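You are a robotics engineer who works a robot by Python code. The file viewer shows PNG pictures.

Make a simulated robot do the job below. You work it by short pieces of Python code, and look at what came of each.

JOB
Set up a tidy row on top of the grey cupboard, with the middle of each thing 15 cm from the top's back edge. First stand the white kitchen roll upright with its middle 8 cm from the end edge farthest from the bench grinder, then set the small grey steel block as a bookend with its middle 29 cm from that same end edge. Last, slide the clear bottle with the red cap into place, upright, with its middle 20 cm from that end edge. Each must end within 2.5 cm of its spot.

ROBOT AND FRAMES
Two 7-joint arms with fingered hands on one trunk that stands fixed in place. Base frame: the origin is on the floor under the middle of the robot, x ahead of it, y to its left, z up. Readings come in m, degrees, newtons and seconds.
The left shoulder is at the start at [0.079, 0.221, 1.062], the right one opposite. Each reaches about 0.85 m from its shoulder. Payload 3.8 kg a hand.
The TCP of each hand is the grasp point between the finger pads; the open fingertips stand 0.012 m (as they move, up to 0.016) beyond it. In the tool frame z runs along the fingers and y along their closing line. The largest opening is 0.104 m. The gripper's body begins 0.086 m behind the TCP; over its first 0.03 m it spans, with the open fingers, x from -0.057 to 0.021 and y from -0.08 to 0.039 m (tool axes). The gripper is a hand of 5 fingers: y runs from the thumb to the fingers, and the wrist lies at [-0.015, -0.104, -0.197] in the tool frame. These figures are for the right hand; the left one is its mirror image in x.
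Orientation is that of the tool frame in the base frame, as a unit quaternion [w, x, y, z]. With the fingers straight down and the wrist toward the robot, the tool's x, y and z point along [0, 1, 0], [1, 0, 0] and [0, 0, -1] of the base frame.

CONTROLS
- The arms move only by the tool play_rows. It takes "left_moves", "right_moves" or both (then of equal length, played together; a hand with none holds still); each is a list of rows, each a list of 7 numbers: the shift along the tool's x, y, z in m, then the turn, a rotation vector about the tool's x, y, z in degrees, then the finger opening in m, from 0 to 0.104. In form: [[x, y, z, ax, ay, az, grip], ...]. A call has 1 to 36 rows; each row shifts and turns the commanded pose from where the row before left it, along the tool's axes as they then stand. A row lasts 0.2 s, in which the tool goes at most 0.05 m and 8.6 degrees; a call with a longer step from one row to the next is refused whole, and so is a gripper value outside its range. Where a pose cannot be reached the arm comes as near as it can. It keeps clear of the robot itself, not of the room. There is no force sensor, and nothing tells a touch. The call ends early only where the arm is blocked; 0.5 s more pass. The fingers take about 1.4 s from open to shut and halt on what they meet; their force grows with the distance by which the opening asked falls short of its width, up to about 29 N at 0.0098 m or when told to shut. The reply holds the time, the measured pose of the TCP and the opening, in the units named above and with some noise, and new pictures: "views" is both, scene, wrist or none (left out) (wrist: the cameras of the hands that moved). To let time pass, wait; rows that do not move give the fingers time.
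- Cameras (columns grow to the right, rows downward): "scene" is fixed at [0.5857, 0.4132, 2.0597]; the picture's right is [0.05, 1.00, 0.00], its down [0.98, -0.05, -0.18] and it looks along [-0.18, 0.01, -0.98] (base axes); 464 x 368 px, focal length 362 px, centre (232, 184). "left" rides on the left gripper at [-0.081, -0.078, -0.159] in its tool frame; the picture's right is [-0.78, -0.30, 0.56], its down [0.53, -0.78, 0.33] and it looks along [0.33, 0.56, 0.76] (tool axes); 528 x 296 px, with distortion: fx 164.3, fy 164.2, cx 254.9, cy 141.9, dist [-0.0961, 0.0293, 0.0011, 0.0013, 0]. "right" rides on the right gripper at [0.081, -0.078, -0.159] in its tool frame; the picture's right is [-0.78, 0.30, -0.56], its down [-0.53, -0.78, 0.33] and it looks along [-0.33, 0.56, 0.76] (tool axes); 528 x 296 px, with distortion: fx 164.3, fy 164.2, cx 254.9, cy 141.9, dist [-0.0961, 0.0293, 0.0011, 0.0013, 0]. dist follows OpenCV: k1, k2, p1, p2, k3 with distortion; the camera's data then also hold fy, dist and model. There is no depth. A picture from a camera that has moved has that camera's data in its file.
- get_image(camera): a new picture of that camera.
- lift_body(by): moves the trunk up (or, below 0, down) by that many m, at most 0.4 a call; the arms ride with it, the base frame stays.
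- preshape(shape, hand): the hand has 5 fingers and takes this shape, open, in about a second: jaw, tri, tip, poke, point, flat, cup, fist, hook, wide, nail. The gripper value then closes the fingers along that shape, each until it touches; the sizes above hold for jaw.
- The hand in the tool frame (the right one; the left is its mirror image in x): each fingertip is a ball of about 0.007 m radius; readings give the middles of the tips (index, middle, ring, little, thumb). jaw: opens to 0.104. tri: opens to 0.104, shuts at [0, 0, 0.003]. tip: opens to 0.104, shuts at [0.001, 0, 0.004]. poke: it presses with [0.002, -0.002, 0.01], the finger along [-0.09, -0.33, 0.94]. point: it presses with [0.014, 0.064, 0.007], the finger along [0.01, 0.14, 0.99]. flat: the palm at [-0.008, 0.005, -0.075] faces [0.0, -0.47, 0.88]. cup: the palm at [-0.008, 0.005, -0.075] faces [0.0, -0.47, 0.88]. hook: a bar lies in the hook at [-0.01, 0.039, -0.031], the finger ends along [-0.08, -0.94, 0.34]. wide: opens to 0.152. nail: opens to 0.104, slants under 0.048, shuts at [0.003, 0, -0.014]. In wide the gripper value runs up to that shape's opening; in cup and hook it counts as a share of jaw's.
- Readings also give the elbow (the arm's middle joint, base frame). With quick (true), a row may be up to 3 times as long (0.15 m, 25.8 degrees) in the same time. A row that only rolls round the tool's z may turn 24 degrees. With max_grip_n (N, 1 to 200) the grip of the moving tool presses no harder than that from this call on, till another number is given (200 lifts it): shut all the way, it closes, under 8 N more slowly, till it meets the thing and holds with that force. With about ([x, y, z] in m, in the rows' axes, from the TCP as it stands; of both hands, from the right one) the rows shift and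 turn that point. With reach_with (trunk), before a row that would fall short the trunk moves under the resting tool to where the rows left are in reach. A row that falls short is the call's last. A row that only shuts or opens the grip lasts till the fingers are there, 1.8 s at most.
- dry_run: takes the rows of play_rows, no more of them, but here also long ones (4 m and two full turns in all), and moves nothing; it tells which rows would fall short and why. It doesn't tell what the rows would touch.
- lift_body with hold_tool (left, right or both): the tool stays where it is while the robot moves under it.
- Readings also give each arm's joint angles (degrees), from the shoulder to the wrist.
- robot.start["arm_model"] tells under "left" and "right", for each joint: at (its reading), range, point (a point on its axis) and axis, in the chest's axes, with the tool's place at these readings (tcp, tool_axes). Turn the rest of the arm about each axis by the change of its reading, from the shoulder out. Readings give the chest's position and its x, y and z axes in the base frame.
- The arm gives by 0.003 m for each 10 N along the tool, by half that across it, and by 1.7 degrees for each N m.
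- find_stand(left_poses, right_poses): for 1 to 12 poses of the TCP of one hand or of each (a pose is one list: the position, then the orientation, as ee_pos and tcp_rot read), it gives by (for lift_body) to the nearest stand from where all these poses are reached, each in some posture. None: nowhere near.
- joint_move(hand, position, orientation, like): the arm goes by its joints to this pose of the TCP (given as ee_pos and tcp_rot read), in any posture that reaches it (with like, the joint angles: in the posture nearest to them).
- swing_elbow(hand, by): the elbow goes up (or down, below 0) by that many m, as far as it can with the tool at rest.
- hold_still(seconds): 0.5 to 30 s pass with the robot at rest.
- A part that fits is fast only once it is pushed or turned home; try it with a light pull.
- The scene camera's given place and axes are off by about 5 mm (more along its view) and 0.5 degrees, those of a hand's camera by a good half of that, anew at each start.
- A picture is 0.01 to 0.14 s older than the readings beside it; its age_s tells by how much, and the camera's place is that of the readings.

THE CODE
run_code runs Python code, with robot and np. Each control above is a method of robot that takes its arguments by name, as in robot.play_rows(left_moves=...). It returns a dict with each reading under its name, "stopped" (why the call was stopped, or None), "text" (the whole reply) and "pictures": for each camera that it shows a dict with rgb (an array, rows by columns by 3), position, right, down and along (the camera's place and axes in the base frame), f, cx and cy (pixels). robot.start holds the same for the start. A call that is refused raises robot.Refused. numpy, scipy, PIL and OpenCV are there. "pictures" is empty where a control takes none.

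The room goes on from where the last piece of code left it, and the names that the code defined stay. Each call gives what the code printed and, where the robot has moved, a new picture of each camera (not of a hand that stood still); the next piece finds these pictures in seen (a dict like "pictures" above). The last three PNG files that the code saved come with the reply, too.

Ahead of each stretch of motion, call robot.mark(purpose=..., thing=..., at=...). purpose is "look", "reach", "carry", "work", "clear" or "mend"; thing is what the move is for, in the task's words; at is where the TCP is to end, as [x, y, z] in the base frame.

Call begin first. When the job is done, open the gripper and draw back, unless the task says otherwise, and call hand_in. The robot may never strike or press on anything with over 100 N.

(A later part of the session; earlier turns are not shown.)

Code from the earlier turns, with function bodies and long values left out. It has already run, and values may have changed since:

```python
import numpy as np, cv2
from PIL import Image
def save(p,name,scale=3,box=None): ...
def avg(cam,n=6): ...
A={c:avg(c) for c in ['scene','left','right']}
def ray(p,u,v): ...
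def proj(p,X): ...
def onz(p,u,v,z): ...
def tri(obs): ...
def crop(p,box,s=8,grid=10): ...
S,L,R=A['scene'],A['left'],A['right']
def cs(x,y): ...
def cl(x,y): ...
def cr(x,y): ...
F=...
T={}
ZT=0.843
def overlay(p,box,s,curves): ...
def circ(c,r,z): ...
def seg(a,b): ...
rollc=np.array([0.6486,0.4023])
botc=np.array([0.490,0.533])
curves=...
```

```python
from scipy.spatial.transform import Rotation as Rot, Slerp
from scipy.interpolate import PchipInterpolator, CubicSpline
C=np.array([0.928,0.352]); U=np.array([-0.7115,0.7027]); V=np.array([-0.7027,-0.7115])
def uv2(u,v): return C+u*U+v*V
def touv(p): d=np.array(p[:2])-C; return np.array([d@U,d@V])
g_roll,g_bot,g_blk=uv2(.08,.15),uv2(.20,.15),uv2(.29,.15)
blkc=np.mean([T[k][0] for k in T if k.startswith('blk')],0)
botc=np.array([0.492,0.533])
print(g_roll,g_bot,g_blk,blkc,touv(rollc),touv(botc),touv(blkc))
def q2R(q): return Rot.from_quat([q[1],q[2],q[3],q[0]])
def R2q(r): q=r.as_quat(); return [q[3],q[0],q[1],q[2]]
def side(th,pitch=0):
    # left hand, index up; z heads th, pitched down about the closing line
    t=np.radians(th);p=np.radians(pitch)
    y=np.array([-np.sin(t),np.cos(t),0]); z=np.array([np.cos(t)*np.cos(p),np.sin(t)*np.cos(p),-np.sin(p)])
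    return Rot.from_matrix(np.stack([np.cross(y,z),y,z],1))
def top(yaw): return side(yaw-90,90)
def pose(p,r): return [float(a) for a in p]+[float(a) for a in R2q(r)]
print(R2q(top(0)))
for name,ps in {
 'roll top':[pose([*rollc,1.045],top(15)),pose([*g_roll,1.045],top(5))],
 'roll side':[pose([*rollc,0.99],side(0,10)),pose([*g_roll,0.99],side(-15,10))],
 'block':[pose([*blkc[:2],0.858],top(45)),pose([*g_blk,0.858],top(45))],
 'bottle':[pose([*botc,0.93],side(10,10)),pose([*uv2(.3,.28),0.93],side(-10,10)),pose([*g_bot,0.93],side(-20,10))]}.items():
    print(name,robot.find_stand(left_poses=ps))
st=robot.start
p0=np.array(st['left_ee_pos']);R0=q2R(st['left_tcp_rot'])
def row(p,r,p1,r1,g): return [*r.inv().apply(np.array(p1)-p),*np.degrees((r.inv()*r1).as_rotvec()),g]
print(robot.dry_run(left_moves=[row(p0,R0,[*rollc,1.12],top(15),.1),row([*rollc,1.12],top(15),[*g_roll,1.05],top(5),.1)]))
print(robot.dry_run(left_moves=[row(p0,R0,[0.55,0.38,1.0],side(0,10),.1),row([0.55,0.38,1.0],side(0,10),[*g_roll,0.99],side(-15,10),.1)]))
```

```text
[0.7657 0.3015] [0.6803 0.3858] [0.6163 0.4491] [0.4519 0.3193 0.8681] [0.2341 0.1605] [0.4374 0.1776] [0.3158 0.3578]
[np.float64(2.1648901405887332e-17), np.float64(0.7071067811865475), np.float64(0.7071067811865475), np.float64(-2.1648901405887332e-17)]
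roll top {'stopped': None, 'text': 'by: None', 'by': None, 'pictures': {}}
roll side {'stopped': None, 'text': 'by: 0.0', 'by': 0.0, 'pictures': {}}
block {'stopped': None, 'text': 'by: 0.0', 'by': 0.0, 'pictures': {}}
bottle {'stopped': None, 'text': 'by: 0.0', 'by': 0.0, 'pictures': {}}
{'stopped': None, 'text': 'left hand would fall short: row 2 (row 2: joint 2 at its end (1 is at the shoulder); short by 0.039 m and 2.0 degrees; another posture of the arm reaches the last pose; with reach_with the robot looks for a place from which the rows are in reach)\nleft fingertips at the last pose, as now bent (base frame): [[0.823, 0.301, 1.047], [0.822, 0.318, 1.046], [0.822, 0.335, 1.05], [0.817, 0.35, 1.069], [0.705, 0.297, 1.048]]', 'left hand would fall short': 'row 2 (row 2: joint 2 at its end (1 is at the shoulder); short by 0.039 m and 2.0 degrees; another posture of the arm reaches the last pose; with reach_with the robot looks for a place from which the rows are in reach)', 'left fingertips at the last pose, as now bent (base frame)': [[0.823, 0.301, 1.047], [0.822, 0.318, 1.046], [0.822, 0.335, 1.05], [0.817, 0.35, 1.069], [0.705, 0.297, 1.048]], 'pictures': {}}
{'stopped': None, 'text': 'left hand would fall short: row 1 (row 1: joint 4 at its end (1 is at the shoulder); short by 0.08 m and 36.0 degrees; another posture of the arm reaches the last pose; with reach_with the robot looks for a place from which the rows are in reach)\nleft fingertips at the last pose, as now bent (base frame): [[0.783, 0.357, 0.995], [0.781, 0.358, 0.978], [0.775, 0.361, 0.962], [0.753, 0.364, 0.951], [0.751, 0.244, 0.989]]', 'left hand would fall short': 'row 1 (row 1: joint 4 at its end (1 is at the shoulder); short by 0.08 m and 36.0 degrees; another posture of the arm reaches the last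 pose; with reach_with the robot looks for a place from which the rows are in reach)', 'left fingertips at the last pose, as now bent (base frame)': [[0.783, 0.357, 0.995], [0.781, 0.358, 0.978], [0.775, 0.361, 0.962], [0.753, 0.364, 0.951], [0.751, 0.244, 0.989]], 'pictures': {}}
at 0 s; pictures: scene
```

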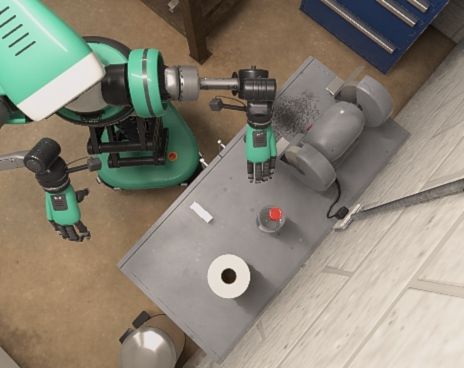

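```python
from scipy.optimize import least_squares
AM=st['arm_model']['left']
AX=np.array(AM['axis']);AX/=np.linalg.norm(AX,axis=1)[:,None];PT=np.array(AM['point']);Q0=np.array(AM['at']);RNG=np.array(AM['range'])
TA=np.array(AM['tool_axes']).T; TA=Rot.from_matrix(TA).as_matrix()
def chest(r): return np.array(r['chest position']),Rot.from_matrix(np.array(r['chest axes']).T).as_matrix()
def rod(a,t):
    K=np.array([[0,-a[2],a[1]],[a[2],0,-a[0]],[-a[1],a[0],0]]); return np.eye(3)+np.sin(t)*K+(1-np.cos(t))*K@K
def fk(q,ch):
    Rm=ch[1].copy();t=ch[0].copy();pts=[]
    for i in range(7):
        pts.append(Rm@PT[i]+t)
        Ri=rod(AX[i],np.radians(q[i]-Q0[i])); t=t+Rm@(PT[i]-Ri@PT[i]); Rm=Rm@Ri
    return Rm@np.array(AM['tcp'])+t,Rm@TA,np.array(pts)
ch0=chest(st); print(fk(Q0,ch0))
def ik(p,r,ch,q0,w=0.0005,q1=None):
    Rt=r.as_matrix()
    def f(q):
        a,b,_=fk(q,ch)
        e=np.r_[(a-p)*100,Rot.from_matrix(b@Rt.T).as_rotvec()*30,w*(q-q0)]
        if q1 is not None: e=np.r_[e,0.02*(q[1]-q1)]
        return e
    s=least_squares(f,np.clip(q0,RNG[:,0]+.1,RNG[:,1]-.1),bounds=(RNG[:,0],RNG[:,1]),max_nfev=60)
    return s.x,np.linalg.norm(s.fun[:6])
keys={'rollpre':([0.56,0.36,1.02],side(15,15)),'roll':([*rollc,0.99],side(5,15)),'rollgoal':([*g_roll,0.99],side(-15,15)),
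'blk':([*blkc[:2],0.858],top(45)),'blkgoal':([*g_blk,0.858],top(45)),
'botpre':([0.41,0.49,0.96],side(20,15)),'bot':([*botc,0.93],side(10,15)),'botmid':([*uv2(.3,.28),0.93],side(-15,15)),'botgoal':([*g_bot,0.93],side(-20,15))}
for dz in [0,0.12,0.22]:
    ch=(ch0[0]+[0,0,dz],ch0[1]); print('dz',dz)
    q=Q0.copy()
    for k,(p,r) in keys.items():
        for j2 in (15,45):
            qq,e=ik(np.array(p),r,ch,q,q1=j2)
            print(f'{k:9s}',np.round(qq).astype(int),round(e,2),'elbow',fk(qq,ch)[2][3].round(2),'wrist',fk(qq,ch)[2][5].round(2))
        q=qq
```

```text
(array([0.333 , 0.4837, 1.1033]), array([[ 0.001 ,  1.    , -0.0001],
       [ 1.    , -0.001 , -0.0006],
       [-0.0006, -0.0001, -1.    ]]), array([[0.0789, 0.152 , 1.0609],
       [0.0789, 0.2211, 1.0609],
       [0.0733, 0.3055, 1.0382],
       [0.0741, 0.5101, 1.0099],
       [0.126 , 0.5264, 1.1045],
       [0.2286, 0.499 , 1.3006],
       [0.2616, 0.499 , 1.2567]]))
dz 0
rollpre   [ 34  15  -8 129 -46 -94 116] 0.0 elbow [0.2  0.29 0.81] wrist [0.4  0.21 1.06]
rollpre   [  44   45  -24  129  -23 -110  140] 0.0 elbow [0.21 0.42 0.89] wrist [0.4  0.21 1.06]
roll      [ 37  15   2 113 -32 -72 115] 0.0 elbow [0.21 0.3  0.81] wrist [0.46 0.28 1.03]
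roll      [ 41  45 -18 113 -16 -84 140] 0.0 elbow [0.2  0.42 0.88] wrist [0.46 0.28 1.03]
rollgoal  [ 51  15  -8  92 -19 -58 113] 0.0 elbow [0.27 0.29 0.85] wrist [0.55 0.25 1.03]
rollgoal  [ 70  45 -48  92  -2 -63 147] 0.0 elbow [0.27 0.41 0.95] wrist [0.55 0.25 1.03]
blk       [  30   55  -10  136   29 -115   74] 0.1 elbow [0.15 0.46 0.9 ] wrist [0.37 0.26 1.05]
blk       [  30   55  -10  136   29 -115   74] 0.03 elbow [0.15 0.46 0.9 ] wrist [0.37 0.26 1.06]
blkgoal   [ 53  15  13  90 -13 -97  21] 0.0 elbow [0.28 0.3  0.86] wrist [0.53 0.39 1.06]
blkgoal   [ 54  45 -15  90  21 -95  47] 0.0 elbow [0.24 0.42 0.92] wrist [0.53 0.39 1.06]
botpre    [ -2  15  25 144 -31 -75 121] 2.79 elbow [0.03 0.31 0.79] wrist [0.29 0.33 0.99]
botpre    [-18  45  28 144 -20 -88 148] 2.79 elbow [-0.    0.44  0.88] wrist [0.29 0.33 0.99]
bot       [  5  15  32 131 -15 -59 110] 0.0 elbow [0.06 0.31 0.78] wrist [0.32 0.4  0.97]
bot       [-16  45  30 131 -12 -66 144] 0.0 elbow [0.   0.44 0.88] wrist [0.32 0.4  0.97]
botmid    [ -2  15  19 142  -5 -55 104] 0.0 elbow [0.03 0.31 0.78] wrist [0.3  0.31 0.97]
botmid    [-13  45  18 142  -9 -59 138] 0.0 elbow [0.01 0.43 0.87] wrist [0.3  0.31 0.97]
botgoal   [ 30  15  13 107   1 -48  91] 0.0 elbow [0.18 0.3  0.8 ] wrist [0.46 0.35 0.97]
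botgoal   [ 28  45  -6 107   0 -48 127] 0.0 elbow [0.16 0.43 0.87] wrist [0.46 0.35 0.97]
dz 0.12
rollpre   [ 17  15  -9 124 -51 -82 134] 0.0 elbow [0.12 0.29 0.9 ] wrist [0.4  0.21 1.06]
rollpre   [  28   45  -28  124  -32 -101  155] 0.0 elbow [0.16 0.42 0.98] wrist [0.4  0.21 1.06]
roll      [ 24  15   0 106 -40 -60 131] 0.0 elbow [0.16 0.3  0.91] wrist [0.46 0.28 1.03]
roll      [ 31  45 -24 106 -26 -75 156] 0.0 elbow [0.17 0.42 0.98] wrist [0.46 0.28 1.03]
rollgoal  [ 41  15 -10  85 -29 -45 126] 0.0 elbow [0.24 0.29 0.94] wrist [0.55 0.25 1.03]
rollgoal  [ 65  45 -60  85 -13 -57 165] 0.0 elbow [0.26 0.41 1.05] wrist [0.55 0.25 1.03]
blk       [  9  15   2 130 -12 -99  44] 0.0 elbow [0.08 0.3  0.9 ] wrist [0.37 0.26 1.06]
blk       [ 11  45 -10 130   9 -99  71] 0.0 elbow [0.1  0.42 0.97] wrist [0.37 0.26 1.06]
blkgoal   [ 41  15  12  85 -10 -82  28] 0.0 elbow [0.23 0.3  0.94] wrist [0.53 0.39 1.06]
blkgoal   [ 43  45 -19  85  19 -80  55] 0.0 elbow [0.21 0.42 1.01] wrist [0.53 0.39 1.06]
botpre    [-21  15  19 138 -44 -62 146] 0.0 elbow [-0.06  0.31  0.94] wrist [0.26 0.33 1.  ]
botpre    [-32  45  17 138 -36 -81 170] 0.0 elbow [-0.05  0.43  1.02] wrist [0.26 0.33 1.  ]
bot       [ -7  15  25 119 -32 -43 134] 0.0 elbow [0.01 0.31 0.91] wrist [0.32 0.4  0.97]
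bot       [-19  45  16 119 -31 -59 166] 0.0 elbow [-0.01  0.43  1.  ] wrist [0.32 0.4  0.97]
botmid    [-13  15  12 129 -24 -34 124] 0.0 elbow [-0.02  0.3   0.92] wrist [0.3  0.31 0.97]
botmid    [-18  45   4 129 -35 -48 160] 0.0 elbow [-0.    0.43  0.99] wrist [0.3  0.31 0.97]
botgoal   [ 21  15  10  96  -6 -29 101] 0.0 elbow [0.14 0.3  0.91] wrist [0.46 0.35 0.97]
botgoal   [ 23  45 -16  96 -21 -36 150] 0.0 elbow [0.14 0.42 0.98] wrist [0.46 0.35 0.97]
dz 0.22
rollpre   [ 10  15 -11 113 -58 -74 151] 0.0 elbow [0.09 0.29 1.  ] wrist [0.4  0.21 1.06]
rollpre   [ 25  45 -37 113 -36 -95 170] 0.0 elbow [0.14 0.41 1.07] wrist [0.4  0.21 1.06]
roll      [ 20  15  -3  94 -51 -51 149] 0.0 elbow [0.14 0.3  1.  ] wrist [0.46 0.28 1.03]
roll      [ 31  44 -35  94 -33 -70 172] 0.0 elbow [0.17 0.41 1.08] wrist [0.46 0.28 1.03]
rollgoal  [ 39  15 -14  72 -44 -35 147] 0.0 elbow [0.22 0.29 1.04] wrist [0.55 0.25 1.03]
rollgoal  [ 53  35 -51  72 -31 -48 172] 0.02 elbow [0.25 0.37 1.1 ] wrist [0.55 0.25 1.03]
blk       [  1  15  -1 119 -14 -82  52] 0.0 elbow [0.05 0.3  1.  ] wrist [0.37 0.26 1.06]
blk       [  8  45 -20 119   2 -85  79] 0.0 elbow [0.08 0.42 1.07] wrist [0.37 0.26 1.06]
blkgoal   [ 37  15  10  74 -10 -67  34] 0.0 elbow [0.21 0.3  1.03] wrist [0.53 0.39 1.06]
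blkgoal   [ 43  45 -32  74  19 -65  63] 0.0 elbow [0.21 0.42 1.1 ] wrist [0.53 0.39 1.06]
botpre    [-22  15  12 122 -58 -56 165] 0.0 elbow [-0.06  0.3   1.04] wrist [0.26 0.33 1.  ]
botpre    [-24  26   8 122 -54 -65 172] 0.05 elbow [-0.06  0.35  1.06] wrist [0.26 0.33 1.  ]
bot       [ -7  15  19 103 -53 -35 158] 0.0 elbow [0.   0.31 1.01] wrist [0.32 0.4  0.97]
bot       [-11  31   9 103 -50 -46 172] 0.03 elbow [-0.    0.37  1.04] wrist [0.32 0.4  0.97]
botmid    [-13  15   7 112 -52 -23 153] 0.0 elbow [-0.02  0.3   1.02] wrist [0.3  0.31 0.97]
botmid    [-14  34  -3 112 -56 -37 172] 0.03 elbow [-0.01  0.38  1.05] wrist [0.3  0.31 0.97]
botgoal   [ 20  15   6  80 -29 -14 125] 0.0 elbow [0.14 0.3  1.  ] wrist [0.46 0.35 0.97]
botgoal   [ 24  38 -21  80 -46 -28 172] 0.02 elbow [0.15 0.39 1.05] wrist [0.46 0.35 0.97]
at 0 s; pictures: none, as the robot has not moved
```

```python
robot.mark(purpose="reach",thing="white kitchen roll",at=[0.651,0.403,0.99])
r=robot.lift_body(by=0.13); print(r['text'])
r=robot.preshape(shape="wide",hand="left"); print(r['text'])
last=r
```

```text
time: 2.2
left_ee_pos: [0.3357, 0.4848, 1.2322]
left_tcp_rot: [-0.001, 0.707, 0.707, -0.002]
left_opening: 0.1034
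left_shape: jaw
left_fingertips: [[-0.0053, 0.0574, 0.0031], [0.0111, 0.0587, 0.0044], [0.0283, 0.0603, -0.0003], [0.0426, 0.0568, -0.0195], [-0.0001, -0.0591, 0.0023]]
left_joint angles: [16.6, 72.8, 47.0, 109.3, 81.3, -114.5, 7.0]
left_elbow: [0.0656, 0.5068, 1.1433]
right_ee_pos: [0.461, 0.0416, 1.2429]
right_tcp_rot: [-0.001, 0.707, 0.707, -0.002]
right_opening: 0.1035
right_shape: jaw
right_fingertips: [[0.0058, 0.0582, 0.0038], [-0.0115, 0.0589, 0.0044], [-0.0277, 0.0586, -0.0007], [-0.043, 0.0567, -0.0187], [0.0001, -0.059, 0.0019]]
right_joint angles: [120.6, 16.9, -78.5, 93.1, -100.1, 98.8, -105.7]
right_elbow: [0.2913, -0.2779, 1.3352]
trunk travel left (down, up): [-0.28, 0.176]
chest position: [-0.0061, -0.0002, 1.2081]
chest axes: [[0.9964, -0.0001, -0.0845], [0.0, 1.0, -0.0003], [0.0845, 0.0003, 0.9964]]
time: 3.1
left_ee_pos: [0.3342, 0.4838, 1.2342]
left_tcp_rot: [0.0, 0.707, 0.707, -0.001]
left_opening: 0.1508
left_shape: wide
left_fingertips: [[-0.0061, 0.0814, -0.0148], [0.0112, 0.0816, -0.0121], [0.028, 0.0792, -0.0129], [0.044, 0.0728, -0.0316], [0.0001, -0.0827, -0.0145]]
left_joint angles: [16.6, 72.8, 47.1, 109.2, 81.3, -114.5, 7.0]
left_elbow: [0.0677, 0.5082, 1.1422]
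right_ee_pos: [0.4605, 0.0415, 1.244]
right_tcp_rot: [-0.001, 0.707, 0.707, -0.001]
right_opening: 0.1035
right_shape: jaw
right_fingertips: [[0.0058, 0.0582, 0.0038], [-0.0115, 0.0589, 0.0044], [-0.0277, 0.0586, -0.0007], [-0.043, 0.0567, -0.0187], [0.0001, -0.059, 0.0019]]
right_joint angles: [120.7, 16.9, -78.5, 93.0, -100.1, 98.8, -105.7]
right_elbow: [0.2905, -0.2766, 1.3364]
trunk travel left (down, up): [-0.28, 0.176]
chest position: [-0.0054, 0.0004, 1.2082]
chest axes: [[0.9965, 0.0, -0.0836], [0.0, 1.0, -0.0001], [0.0836, 0.0001, 0.9965]]
at 3 s; pictures: scene, right, left
```

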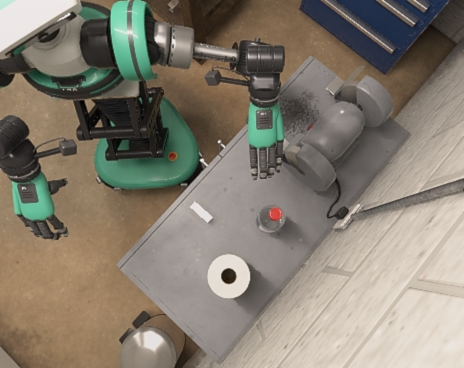

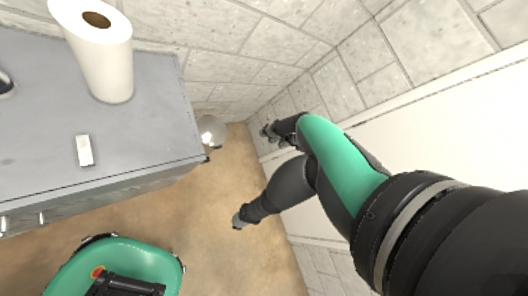

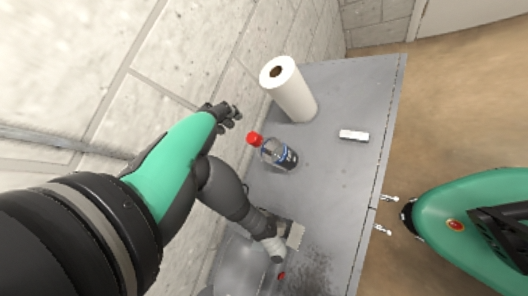

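```python
A1={c:avg(c,4) for c in ['left','right']}
def makepath(wps,vmax=0.04,wmax=7.5,ease_in=True,ease_out=True,acc=0.35):
    """wps: list of (p,R,g). Smooth path through them, sampled into rows."""
    P=np.array([w[0] for w in wps],float); G=np.array([w[2] for w in wps],float)
    Rs=[w[1] for w in wps]
    d=[max(np.linalg.norm(P[i+1]-P[i])/vmax,np.degrees((Rs[i].inv()*Rs[i+1]).magnitude())/wmax,0.2) for i in range(len(wps)-1)]
    s=np.r_[0,np.cumsum(d)]
    fp=PchipInterpolator(s,P); fg=PchipInterpolator(s,G)
    Rm=Rs[len(Rs)//2]; fr=PchipInterpolator(s,np.array([(Rm.inv()*r).as_rotvec() for r in Rs]))
    ss=np.linspace(0,s[-1],1500); pp=fp(ss); rr=Rm*Rot.from_rotvec(fr(ss))
    c=np.maximum(np.linalg.norm(np.diff(pp,axis=0),axis=1)/vmax,np.degrees((rr[:-1].inv()*rr[1:]).magnitude())/wmax)
    c=np.r_[0,np.cumsum(c+1e-9)]; Ltot=c[-1]
    n=1
    while True:
        w=np.ones(n)
        for i in range(n):
            if ease_in: w[i]=min(w[i],acc*(i+1))
            if ease_out: w[i]=min(w[i],acc*(n-i)*0.8)
        if w.sum()>=Ltot: break
        n+=1
    t=np.interp(np.cumsum(w)/w.sum()*Ltot,c,ss)
    return [(fp(a),Rm*Rot.from_rotvec(fr(a)),float(fg(a))) for a in t]
def torows(start,path):
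    p,r=start[0],start[1]; rows=[]
    for p1,r1,g in path:
        rows.append([float(a) for a in row(np.array(p),r,p1,r1,g)]); p,r=p1,r1
    return rows
def handpts(g):
    h=g/2+0.007; zt=0.003 if g<0.105 else 0.003-(g-0.105)*0.37
    pts=[]
    for x,dz in((-.006,0),(.011,0),(.028,-.003),(.043,-.02)):
        pts+= [(x,h,zt+dz,.008),(x,(h+0.05)/2+0.008,-.035+dz/2,.010),(x,.042,-.068,.013)]
    pts+=[(0,-h,zt,.009),(0,-(h+0.05)/2-0.005,-.04,.012),(0,-.04,-.09,.022)]
    for x in(-.008,.044):
        for y in(-.065,-.02,.025): pts.append((x,y,-.1,.014))
    pts+=[(.015,-.055,-.135,.042),(.015,-.104,-.197,.052),(-.081,-.078,-.159,.03)]
    return np.array(pts)
def cyl_d(X,c,r,z1):
    dr=np.linalg.norm(X[:,:2]-c,axis=1)-r; dz=X[:,2]-z1
    return np.where(dz<0,dr,np.where(dr<0,dz,np.hypot(dr,dz)))
def clear(path,obs):
    out={k:(9,0) for k in list(obs)+['top']}
    for i,(p,r,g) in enumerate(path):
        H=handpts(g); X=r.apply(H[:,:3])+p
        for k,cs_ in obs.items():
            d=min((cyl_d(X,*c)-H[:,3]).min() for c in cs_)
            if d<out[k][0]: out[k]=(round(float(d),3),i)
        d=(X[:,2]-H[:,3]-ZT).min()
        if d<out['top'][0]: out['top']=(round(float(d),3),i)
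    return out
def O_roll(c): return [(np.array(c),0.056,1.079)]
def O_bot(c): return [(np.array(c),0.041,1.03),(np.array(c),0.02,1.097)]
def O_blk(c): return [(np.array(c[:2])+k*V,0.017,0.869) for k in(-.03,-.015,0,.015,.03)]
O_gr=[(uv2(.62,v),0.05,1.09) for v in(.13,.19,.25)]+[(uv2(.62,.32),0.035,0.98)]
cmd=(np.array([0.335,0.4845,1.234]),top(0),0.152)
def approach(p,r,d): return np.array(p)-d*r.apply([0,0,1])
Rg=side(18,10); pg=np.array([*rollc,0.985])+0.008*np.array([np.cos(np.radians(18)),np.sin(np.radians(18)),0])
pre=approach(pg,Rg,0.085)
mid=Slerp([0,1],Rot.concatenate([top(0),Rg]))
w1=[cmd,(np.array([0.44,0.385,1.12]),mid(0.5),.152),(np.array([0.535,0.365,1.02]),mid(0.92),.152),(pre,Rg,.152)]
path1=makepath(w1,wmax=8)
path2=makepath([(pre,Rg,.152),(pg,Rg,.152)],vmax=0.025)
obs={'roll':O_roll(rollc),'bottle':O_bot(botc),'block':O_blk(blkc),'grinder':O_gr}
print(len(path1),clear(path1,obs)); print(len(path2),clear(path2,obs))
Rp=side(-12,10); pp_=np.array([*g_roll,0.985])+0.008*np.array([np.cos(np.radians(-12)),np.sin(np.radians(-12)),0])
path3=makepath([(pg,Rg,.1),(pp_,Rp,.1)])
print(robot.dry_run(left_moves=torows(cmd,path1+path2+path3))['text'])
ch=chest(last); q=np.array(last['left_joint angles'])
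for p,r_,g in (path1+path2+path3):
    q,e=ik(p,r_,ch,q); print(np.round(q).astype(int),round(e,2),fk(q,ch)[2][3].round(2),fk(q,ch)[2][5].round(2))
Image.fromarray(overlay(A1['left'],(220,40,420,200),6,curves)).save('l.png')
Image.fromarray(overlay(A1['right'],(0,0,220,200),5,curves)).save('r.png')
```

```text
19 {'roll': (0.057, 18), 'bottle': (0.035, 14), 'block': (0.091, 18), 'grinder': (0.129, 9), 'top': (0.112, 18)}
6 {'roll': (0.003, 5), 'bottle': (0.041, 0), 'block': (0.088, 1), 'grinder': (0.205, 0), 'top': (0.097, 5)}
left hand would fall short: row 9, 10, 11, 12, 13, 14, 15, 16 (row 9: joint 4 at its end (1 is at the shoulder); short by 0.02 m and 8.0 degrees; another posture of the arm reaches the last pose; with reach_with the robot looks for a place from which the rows are in reach)
left fingertips at the last pose, as now bent (base frame): [[0.776, 0.381, 0.994], [0.775, 0.381, 0.977], [0.771, 0.379, 0.96], [0.748, 0.378, 0.948], [0.74, 0.22, 0.989]]
[  16   71   47  111   80 -113    9] 0.0 [0.07 0.5  1.14] [0.23 0.49 1.42]
[  16   67   48  116   77 -112   14] 0.0 [0.07 0.5  1.12] [0.23 0.48 1.41]
[  14   62   48  121   72 -109   21] 0.0 [0.07 0.49 1.09] [0.22 0.47 1.38]
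[  12   56   48  127   67 -106   28] 0.0 [0.07 0.48 1.07] [0.22 0.45 1.36]
[  10   51   47  132   60 -102   34] 0.0 [0.07 0.46 1.04] [0.22 0.43 1.33]
[  8  46  45 137  53 -98  40] 0.0 [0.06 0.45 1.02] [0.22 0.41 1.3 ]
[  5  41  42 141  44 -93  46] 0.0 [0.06 0.43 1.  ] [0.23 0.39 1.28]
[  3  36  38 144  34 -88  52] 0.0 [0.05 0.41 0.98] [0.23 0.37 1.25]
[ 20   3  33 144  10 -92  29] 0.67 [0.13 0.25 0.93] [0.24 0.36 1.22]
[ 21 -11  31 144  -1 -82  25] 0.82 [0.14 0.18 0.93] [0.25 0.34 1.2 ]
[  8  -4  24 144  -5 -72  46] 0.44 [0.08 0.21 0.92] [0.26 0.32 1.17]
[  5 -11  20 143 -14 -62  52] 0.0 [0.06 0.18 0.92] [0.27 0.3  1.14]
[  4 -18  18 140 -24 -53  60] 0.0 [0.06 0.14 0.92] [0.29 0.28 1.12]
[  4 -23  16 135 -35 -45  71] 0.0 [0.06 0.11 0.93] [0.3  0.26 1.09]
[  4 -23  13 129 -49 -42  90] 0.0 [0.06 0.11 0.93] [0.33 0.24 1.07]
[  6 -23  12 122 -63 -41 109] 0.0 [0.07 0.11 0.93] [0.35 0.23 1.05]
[ 10 -23  13 114 -73 -42 124] 0.0 [0.09 0.11 0.94] [0.38 0.22 1.03]
[ 14 -22  14 107 -78 -43 133] 0.0 [0.11 0.12 0.94] [0.41 0.22 1.02]
[ 16 -21  15 104 -81 -44 137] 0.0 [0.12 0.12 0.94] [0.42 0.22 1.02]
[ 17 -20  15 102 -81 -44 138] 0.0 [0.12 0.13 0.94] [0.43 0.22 1.02]
[ 20 -19  16  98 -81 -44 139] 0.0 [0.14 0.13 0.94] [0.44 0.23 1.02]
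[ 24 -17  17  92 -82 -44 142] 0.0 [0.15 0.15 0.95] [0.47 0.23 1.01]
[ 27 -15  17  87 -83 -45 144] 0.0 [0.17 0.16 0.95] [0.48 0.24 1.01]
[ 30 -13  18  83 -83 -45 146] 0.0 [0.18 0.16 0.96] [0.5  0.24 1.01]
[ 31 -13  18  81 -84 -45 147] 0.0 [0.18 0.17 0.96] [0.5  0.24 1.  ]
[ 31 -13  18  81 -82 -43 146] 0.0 [0.19 0.17 0.96] [0.5  0.24 1.  ]
[ 32 -12  17  79 -80 -40 144] 0.0 [0.19 0.17 0.96] [0.51 0.24 1.  ]
[ 34 -11  16  76 -76 -35 141] 0.0 [0.2  0.17 0.97] [0.52 0.24 1.  ]
[ 36 -10  16  72 -71 -30 138] 0.0 [0.21 0.18 0.97] [0.53 0.24 1.  ]
[ 39  -8  15  67 -66 -27 135] 0.0 [0.22 0.19 0.98] [0.55 0.24 1.  ]
[ 41  -7  14  64 -63 -24 133] 0.0 [0.23 0.19 0.99] [0.55 0.24 1.  ]
[ 42  -6  13  62 -61 -23 132] 0.0 [0.23 0.2  0.99] [0.56 0.24 1.  ]
at 3 s; pictures: scene, l.png, r.png
```

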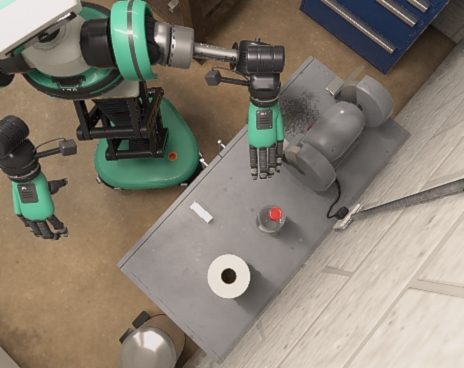

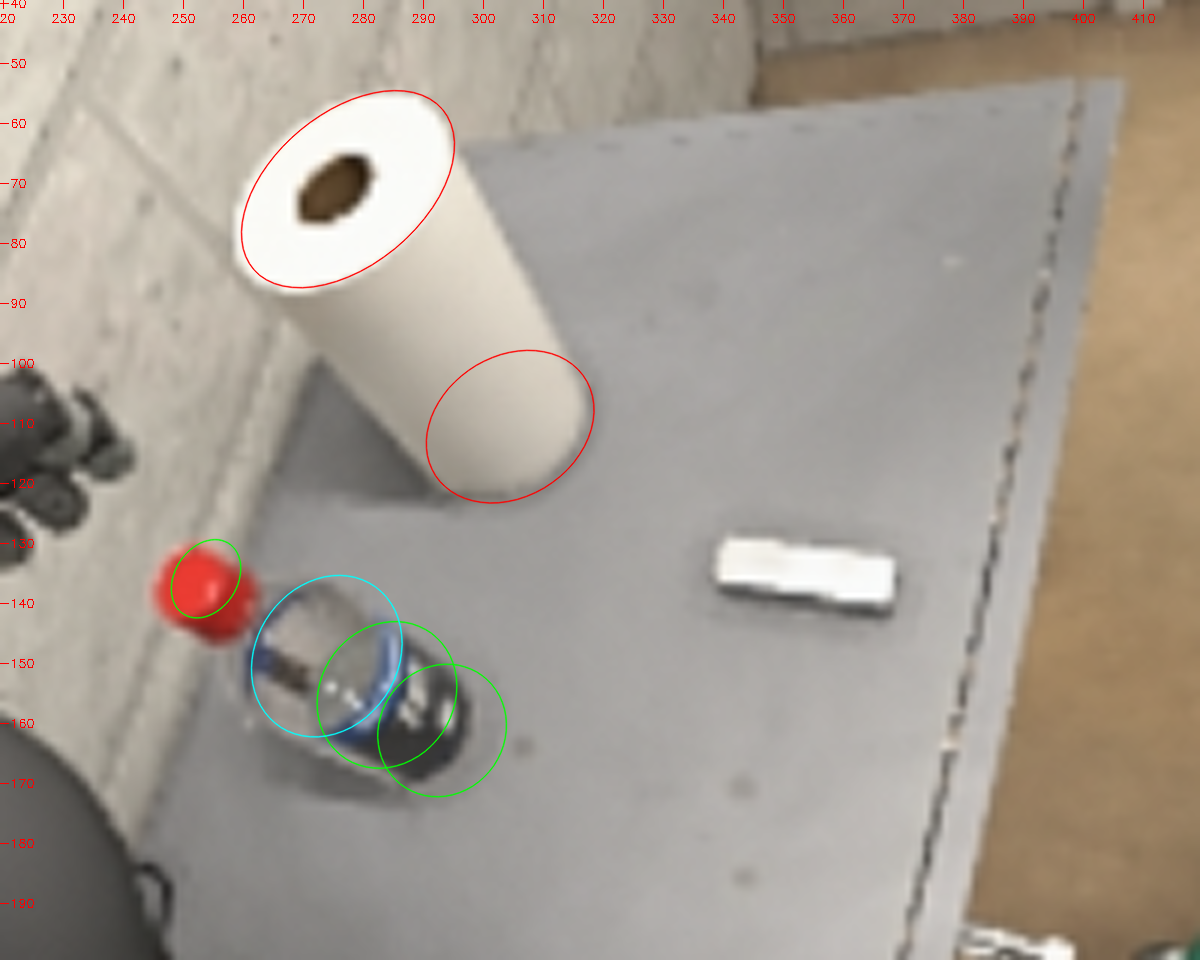

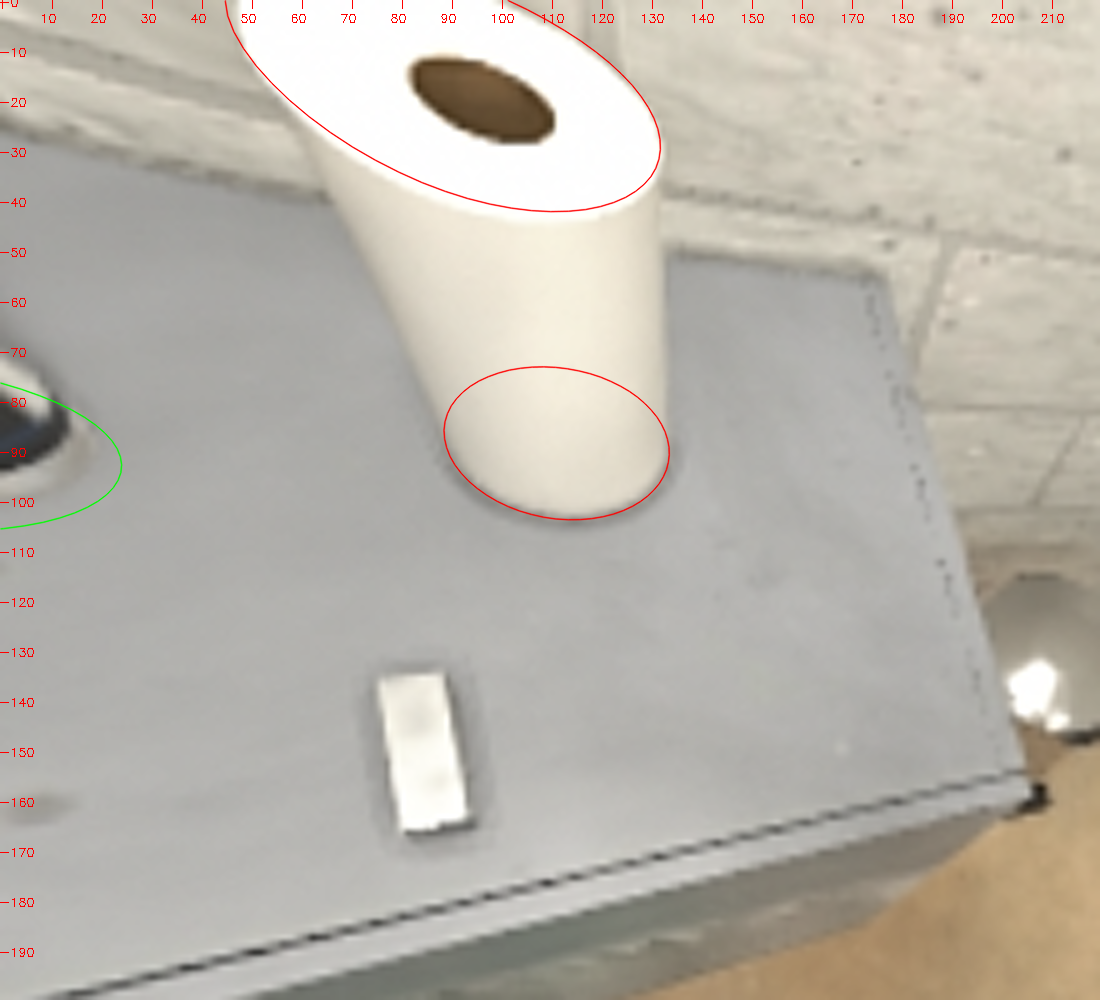

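```python
Rg=side(15,10); hd=lambda a:np.array([np.cos(np.radians(a)),np.sin(np.radians(a)),0])
pg=np.array([*rollc,0.985])+0.006*hd(15)
pre=approach(pg,Rg,0.07)
mid=Slerp([0,1],Rot.concatenate([top(0),Rg]))
w1=[cmd,(np.array([0.515,0.405,1.16]),mid(0.45),.152),(np.array([0.565,0.38,1.05]),mid(0.85),.152),(pre,Rg,.152)]
path1=makepath(w1,wmax=8)
path2=makepath([(pre,Rg,.152),(pg,Rg,.152)],vmax=0.025)
print(len(path1),clear(path1,obs)); print(len(path2),clear(path2,obs))
Rp=side(-12,10); pp_=np.array([*g_roll,0.985])+0.006*hd(-12)
path3=makepath([(pg,Rg,.1),(pp_,Rp,.1)])
print(robot.dry_run(left_moves=torows(cmd,path1+path2+path3))['text'])
ch=chest(last); q=np.array(last['left_joint angles'])
for p,r_,g in (path1+path2+path3):
    q,e=ik(p,r_,ch,q); print(p.round(3),np.round(q).astype(int),round(e,2),fk(q,ch)[2][3].round(2),fk(q,ch)[2][5].round(2))
```

```text
18 {'roll': (0.048, 17), 'bottle': (0.024, 13), 'block': (0.088, 17), 'grinder': (0.161, 10), 'top': (0.11, 17)}
6 {'roll': (0.004, 5), 'bottle': (0.037, 0), 'block': (0.087, 1), 'grinder': (0.207, 0), 'top': (0.097, 5)}
every row is in reach
left fingertips at the last pose, as now bent (base frame): [[0.774, 0.382, 0.994], [0.773, 0.382, 0.977], [0.769, 0.38, 0.96], [0.747, 0.379, 0.948], [0.738, 0.221, 0.988]]
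[0.347 0.479 1.232] [  16   72   46  110   80 -112   10] 0.0 [0.07 0.51 1.14] [0.24 0.49 1.43]
[0.371 0.469 1.226] [  16   71   43  112   78 -107   15] 0.0 [0.07 0.5  1.14] [0.25 0.49 1.41]
[0.402 0.455 1.218] [  16   70   40  114   74 -100   23] 0.0 [0.07 0.5  1.13] [0.26 0.47 1.39]
[0.432 0.442 1.208] [ 15  68  36 117  68 -93  32] 0.0 [0.08 0.5  1.12] [0.28 0.45 1.37]
[0.458 0.431 1.197] [ 15  65  32 120  62 -88  40] 0.0 [0.08 0.49 1.1 ] [0.29 0.44 1.35]
[0.481 0.421 1.186] [ 15  63  28 122  54 -83  49] 0.0 [0.08 0.49 1.09] [0.3  0.42 1.32]
[0.5   0.412 1.173] [ 14  59  24 124  45 -80  58] 0.0 [0.08 0.48 1.07] [0.31 0.4  1.3 ]
[0.515 0.405 1.16 ] [ 13  55  20 126  35 -77  67] 0.0 [0.09 0.47 1.05] [0.32 0.38 1.27]
[0.525 0.399 1.146] [ 12  50  17 128  24 -75  75] 0.0 [0.09 0.45 1.03] [0.33 0.36 1.24]
[0.534 0.394 1.131] [ 12  45  13 129  12 -74  83] 0.0 [0.09 0.43 1.01] [0.33 0.34 1.21]
[0.541 0.389 1.114] [ 11  40   9 129   0 -72  91] 0.0 [0.09 0.41 0.99] [0.34 0.33 1.18]
[0.548 0.385 1.095] [ 10  34   5 128 -12 -71  99] 0.0 [0.08 0.39 0.97] [0.35 0.31 1.15]
[0.555 0.382 1.076] [  9  28   1 125 -23 -69 108] 0.0 [0.08 0.36 0.95] [0.36 0.29 1.12]
[0.562 0.38  1.056] [ 10  23  -2 121 -34 -68 118] 0.0 [0.09 0.34 0.94] [0.37 0.27 1.09]
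[0.571 0.381 1.036] [ 11  19  -4 115 -44 -67 128] 0.0 [0.09 0.31 0.93] [0.39 0.25 1.06]
[0.579 0.383 1.017] [ 12  15  -6 109 -51 -67 138] 0.0 [0.1  0.3  0.93] [0.41 0.24 1.04]
[0.585 0.385 1.004] [ 14  13  -7 105 -55 -67 144] 0.0 [0.11 0.29 0.93] [0.42 0.24 1.02]
[0.588 0.386 0.997] [ 14  12  -7 103 -57 -67 148] 0.0 [0.11 0.28 0.93] [0.42 0.23 1.02]
[0.594 0.388 0.996] [ 16  12  -7 101 -57 -67 148] 0.0 [0.12 0.28 0.93] [0.43 0.24 1.02]
[0.607 0.391 0.994] [ 18  12  -7  98 -57 -66 149] 0.0 [0.13 0.28 0.93] [0.44 0.24 1.01]
[0.624 0.396 0.99 ] [ 21  12  -7  93 -58 -65 150] 0.0 [0.14 0.28 0.94] [0.46 0.24 1.01]
[0.639 0.4   0.988] [ 24  12  -7  89 -58 -64 152] 0.0 [0.15 0.28 0.94] [0.48 0.25 1.01]
[0.649 0.403 0.986] [ 26  12  -7  86 -58 -63 152] 0.0 [0.16 0.28 0.95] [0.49 0.25 1.01]
[0.654 0.404 0.985] [ 27  12  -7  84 -58 -62 153] 0.0 [0.17 0.28 0.95] [0.49 0.25 1.  ]
[0.663 0.396 0.985] [ 27  12  -8  83 -57 -61 153] 0.0 [0.17 0.28 0.95] [0.49 0.25 1.  ]
[0.68  0.381 0.985] [ 29  12  -9  81 -56 -57 152] 0.0 [0.18 0.28 0.96] [0.5  0.25 1.  ]
[0.705 0.359 0.985] [ 32  12 -11  77 -54 -52 152] 0.0 [0.19 0.28 0.96] [0.51 0.24 1.  ]
[0.73  0.337 0.985] [ 35  12 -12  73 -51 -47 151] 0.0 [0.2  0.28 0.97] [0.53 0.24 1.  ]
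[0.751 0.319 0.985] [ 38  12 -13  68 -50 -42 151] 0.0 [0.22 0.28 0.98] [0.54 0.24 1.  ]
[0.765 0.306 0.985] [ 40  12 -14  65 -48 -38 150] 0.0 [0.23 0.27 0.99] [0.55 0.24 1.  ]
[0.772 0.3   0.985] [ 42  12 -15  63 -48 -36 150] 0.0 [0.23 0.27 0.99] [0.56 0.24 1.  ]
at 3 s; pictures: scene
```

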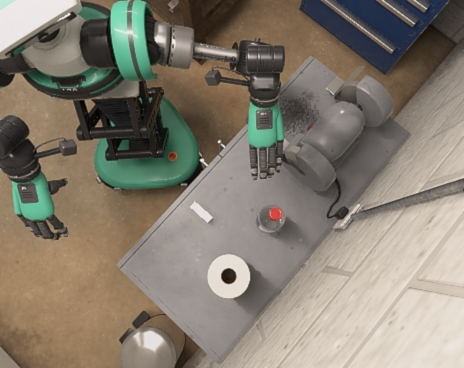

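```python
w1=[cmd,(np.array([0.515,0.398,1.165]),mid(0.45),.152),(np.array([0.565,0.372,1.055]),mid(0.85),.152),(pre,Rg,.152)]
path1=makepath(w1,wmax=8)
print(clear(path1,obs))
def show(r):
    print('stopped',r['stopped'],'t',r['time'])
    for k in ['left_ee_pos','left_tcp_rot','left_opening','left_fingertips','left_joint angles','left_elbow','chest position']: print(k,r[k])
    print('err',(np.array(r['left_ee_pos'])-cmd[0]).round(4),np.degrees((q2R(r['left_tcp_rot'])*cmd[1].inv()).as_rotvec()).round(2))
def go(path,**kw):
    global cmd,last
    rows=torows(cmd,path)
    d=robot.dry_run(left_moves=rows)['text']
    assert d.startswith('every row'),d
    last=robot.play_rows(left_moves=rows,**kw); cmd=path[-1]; show(last); return last
robot.mark(purpose="reach",thing="white kitchen roll",at=[float(a) for a in pg])
go(path1)
L2=avg('left',3)
Image.fromarray(overlay(L2,(100,0,528,296),3,curves)).save('l.png')
```

```text
{'roll': (0.045, 13), 'bottle': (0.033, 13), 'block': (0.088, 17), 'grinder': (0.168, 1), 'top': (0.11, 17)}
stopped None t 7.2
left_ee_pos [0.586, 0.3832, 0.9969]
left_tcp_rot [0.639, -0.1, 0.758, 0.085]
left_opening 0.1517
left_fingertips [[-0.0061, 0.0814, -0.0148], [0.0111, 0.0827, -0.0125], [0.0277, 0.0841, -0.0176], [0.0453, 0.0757, -0.0361], [0.0001, -0.0827, -0.0145]]
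left_joint angles [14.7, 17.9, -11.0, 103.4, -54.2, -71.7, 151.1]
left_elbow [0.107, 0.3072, 0.9358]
chest position [-0.0067, -0.0002, 1.2085]
err [-0.0018 -0.0028 -0.0003] [ 0.13 -0.25  0.08]
at 7 s; pictures: scene, left, l.png
```

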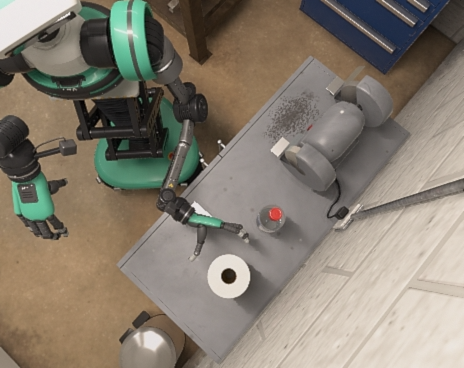

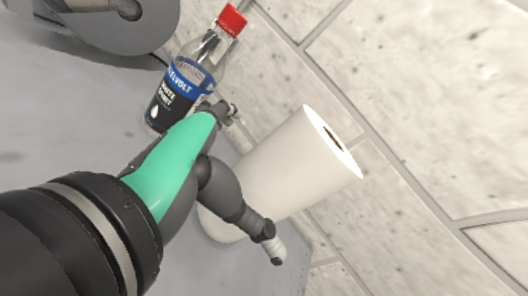

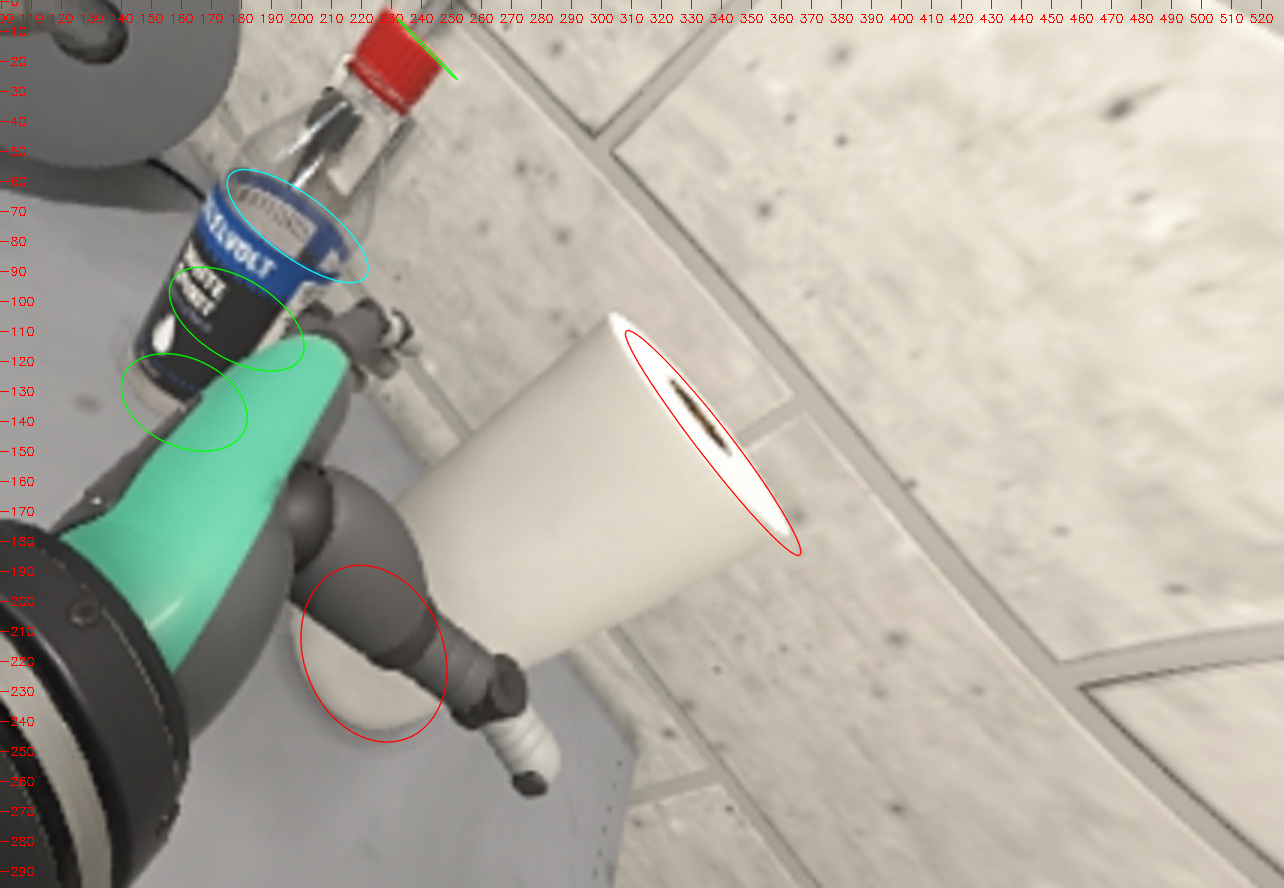

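```python
S2=avg('scene',4); R2=avg('right',3); L2=avg('left',3)
rr=robot.get_image(camera='left'); print(rr['text'])
tips=q2R(last['left_tcp_rot']).apply(np.array(last['left_fingertips']))+np.array(last['left_ee_pos'])
def dots(p,box,s,pts):
    im=crop(p,box,s)
    for q in proj(p,pts): 
        c=(q-np.array(box[:2])+.5)*s; cv2.circle(im,(int(c[0]),int(c[1])),3,(255,0,255),-1)
    return im
Image.fromarray(dots(S2,(160,190,300,310),9,tips)).save('s.png')
Image.fromarray(dots(L2,(110,0,380,296),4,tips)).save('l.png')
Image.fromarray(dots(R2,(0,0,220,200),6,tips)).save('r.png')
```

```text
taken
at 7 s; pictures: s.png, l.png, r.png
```

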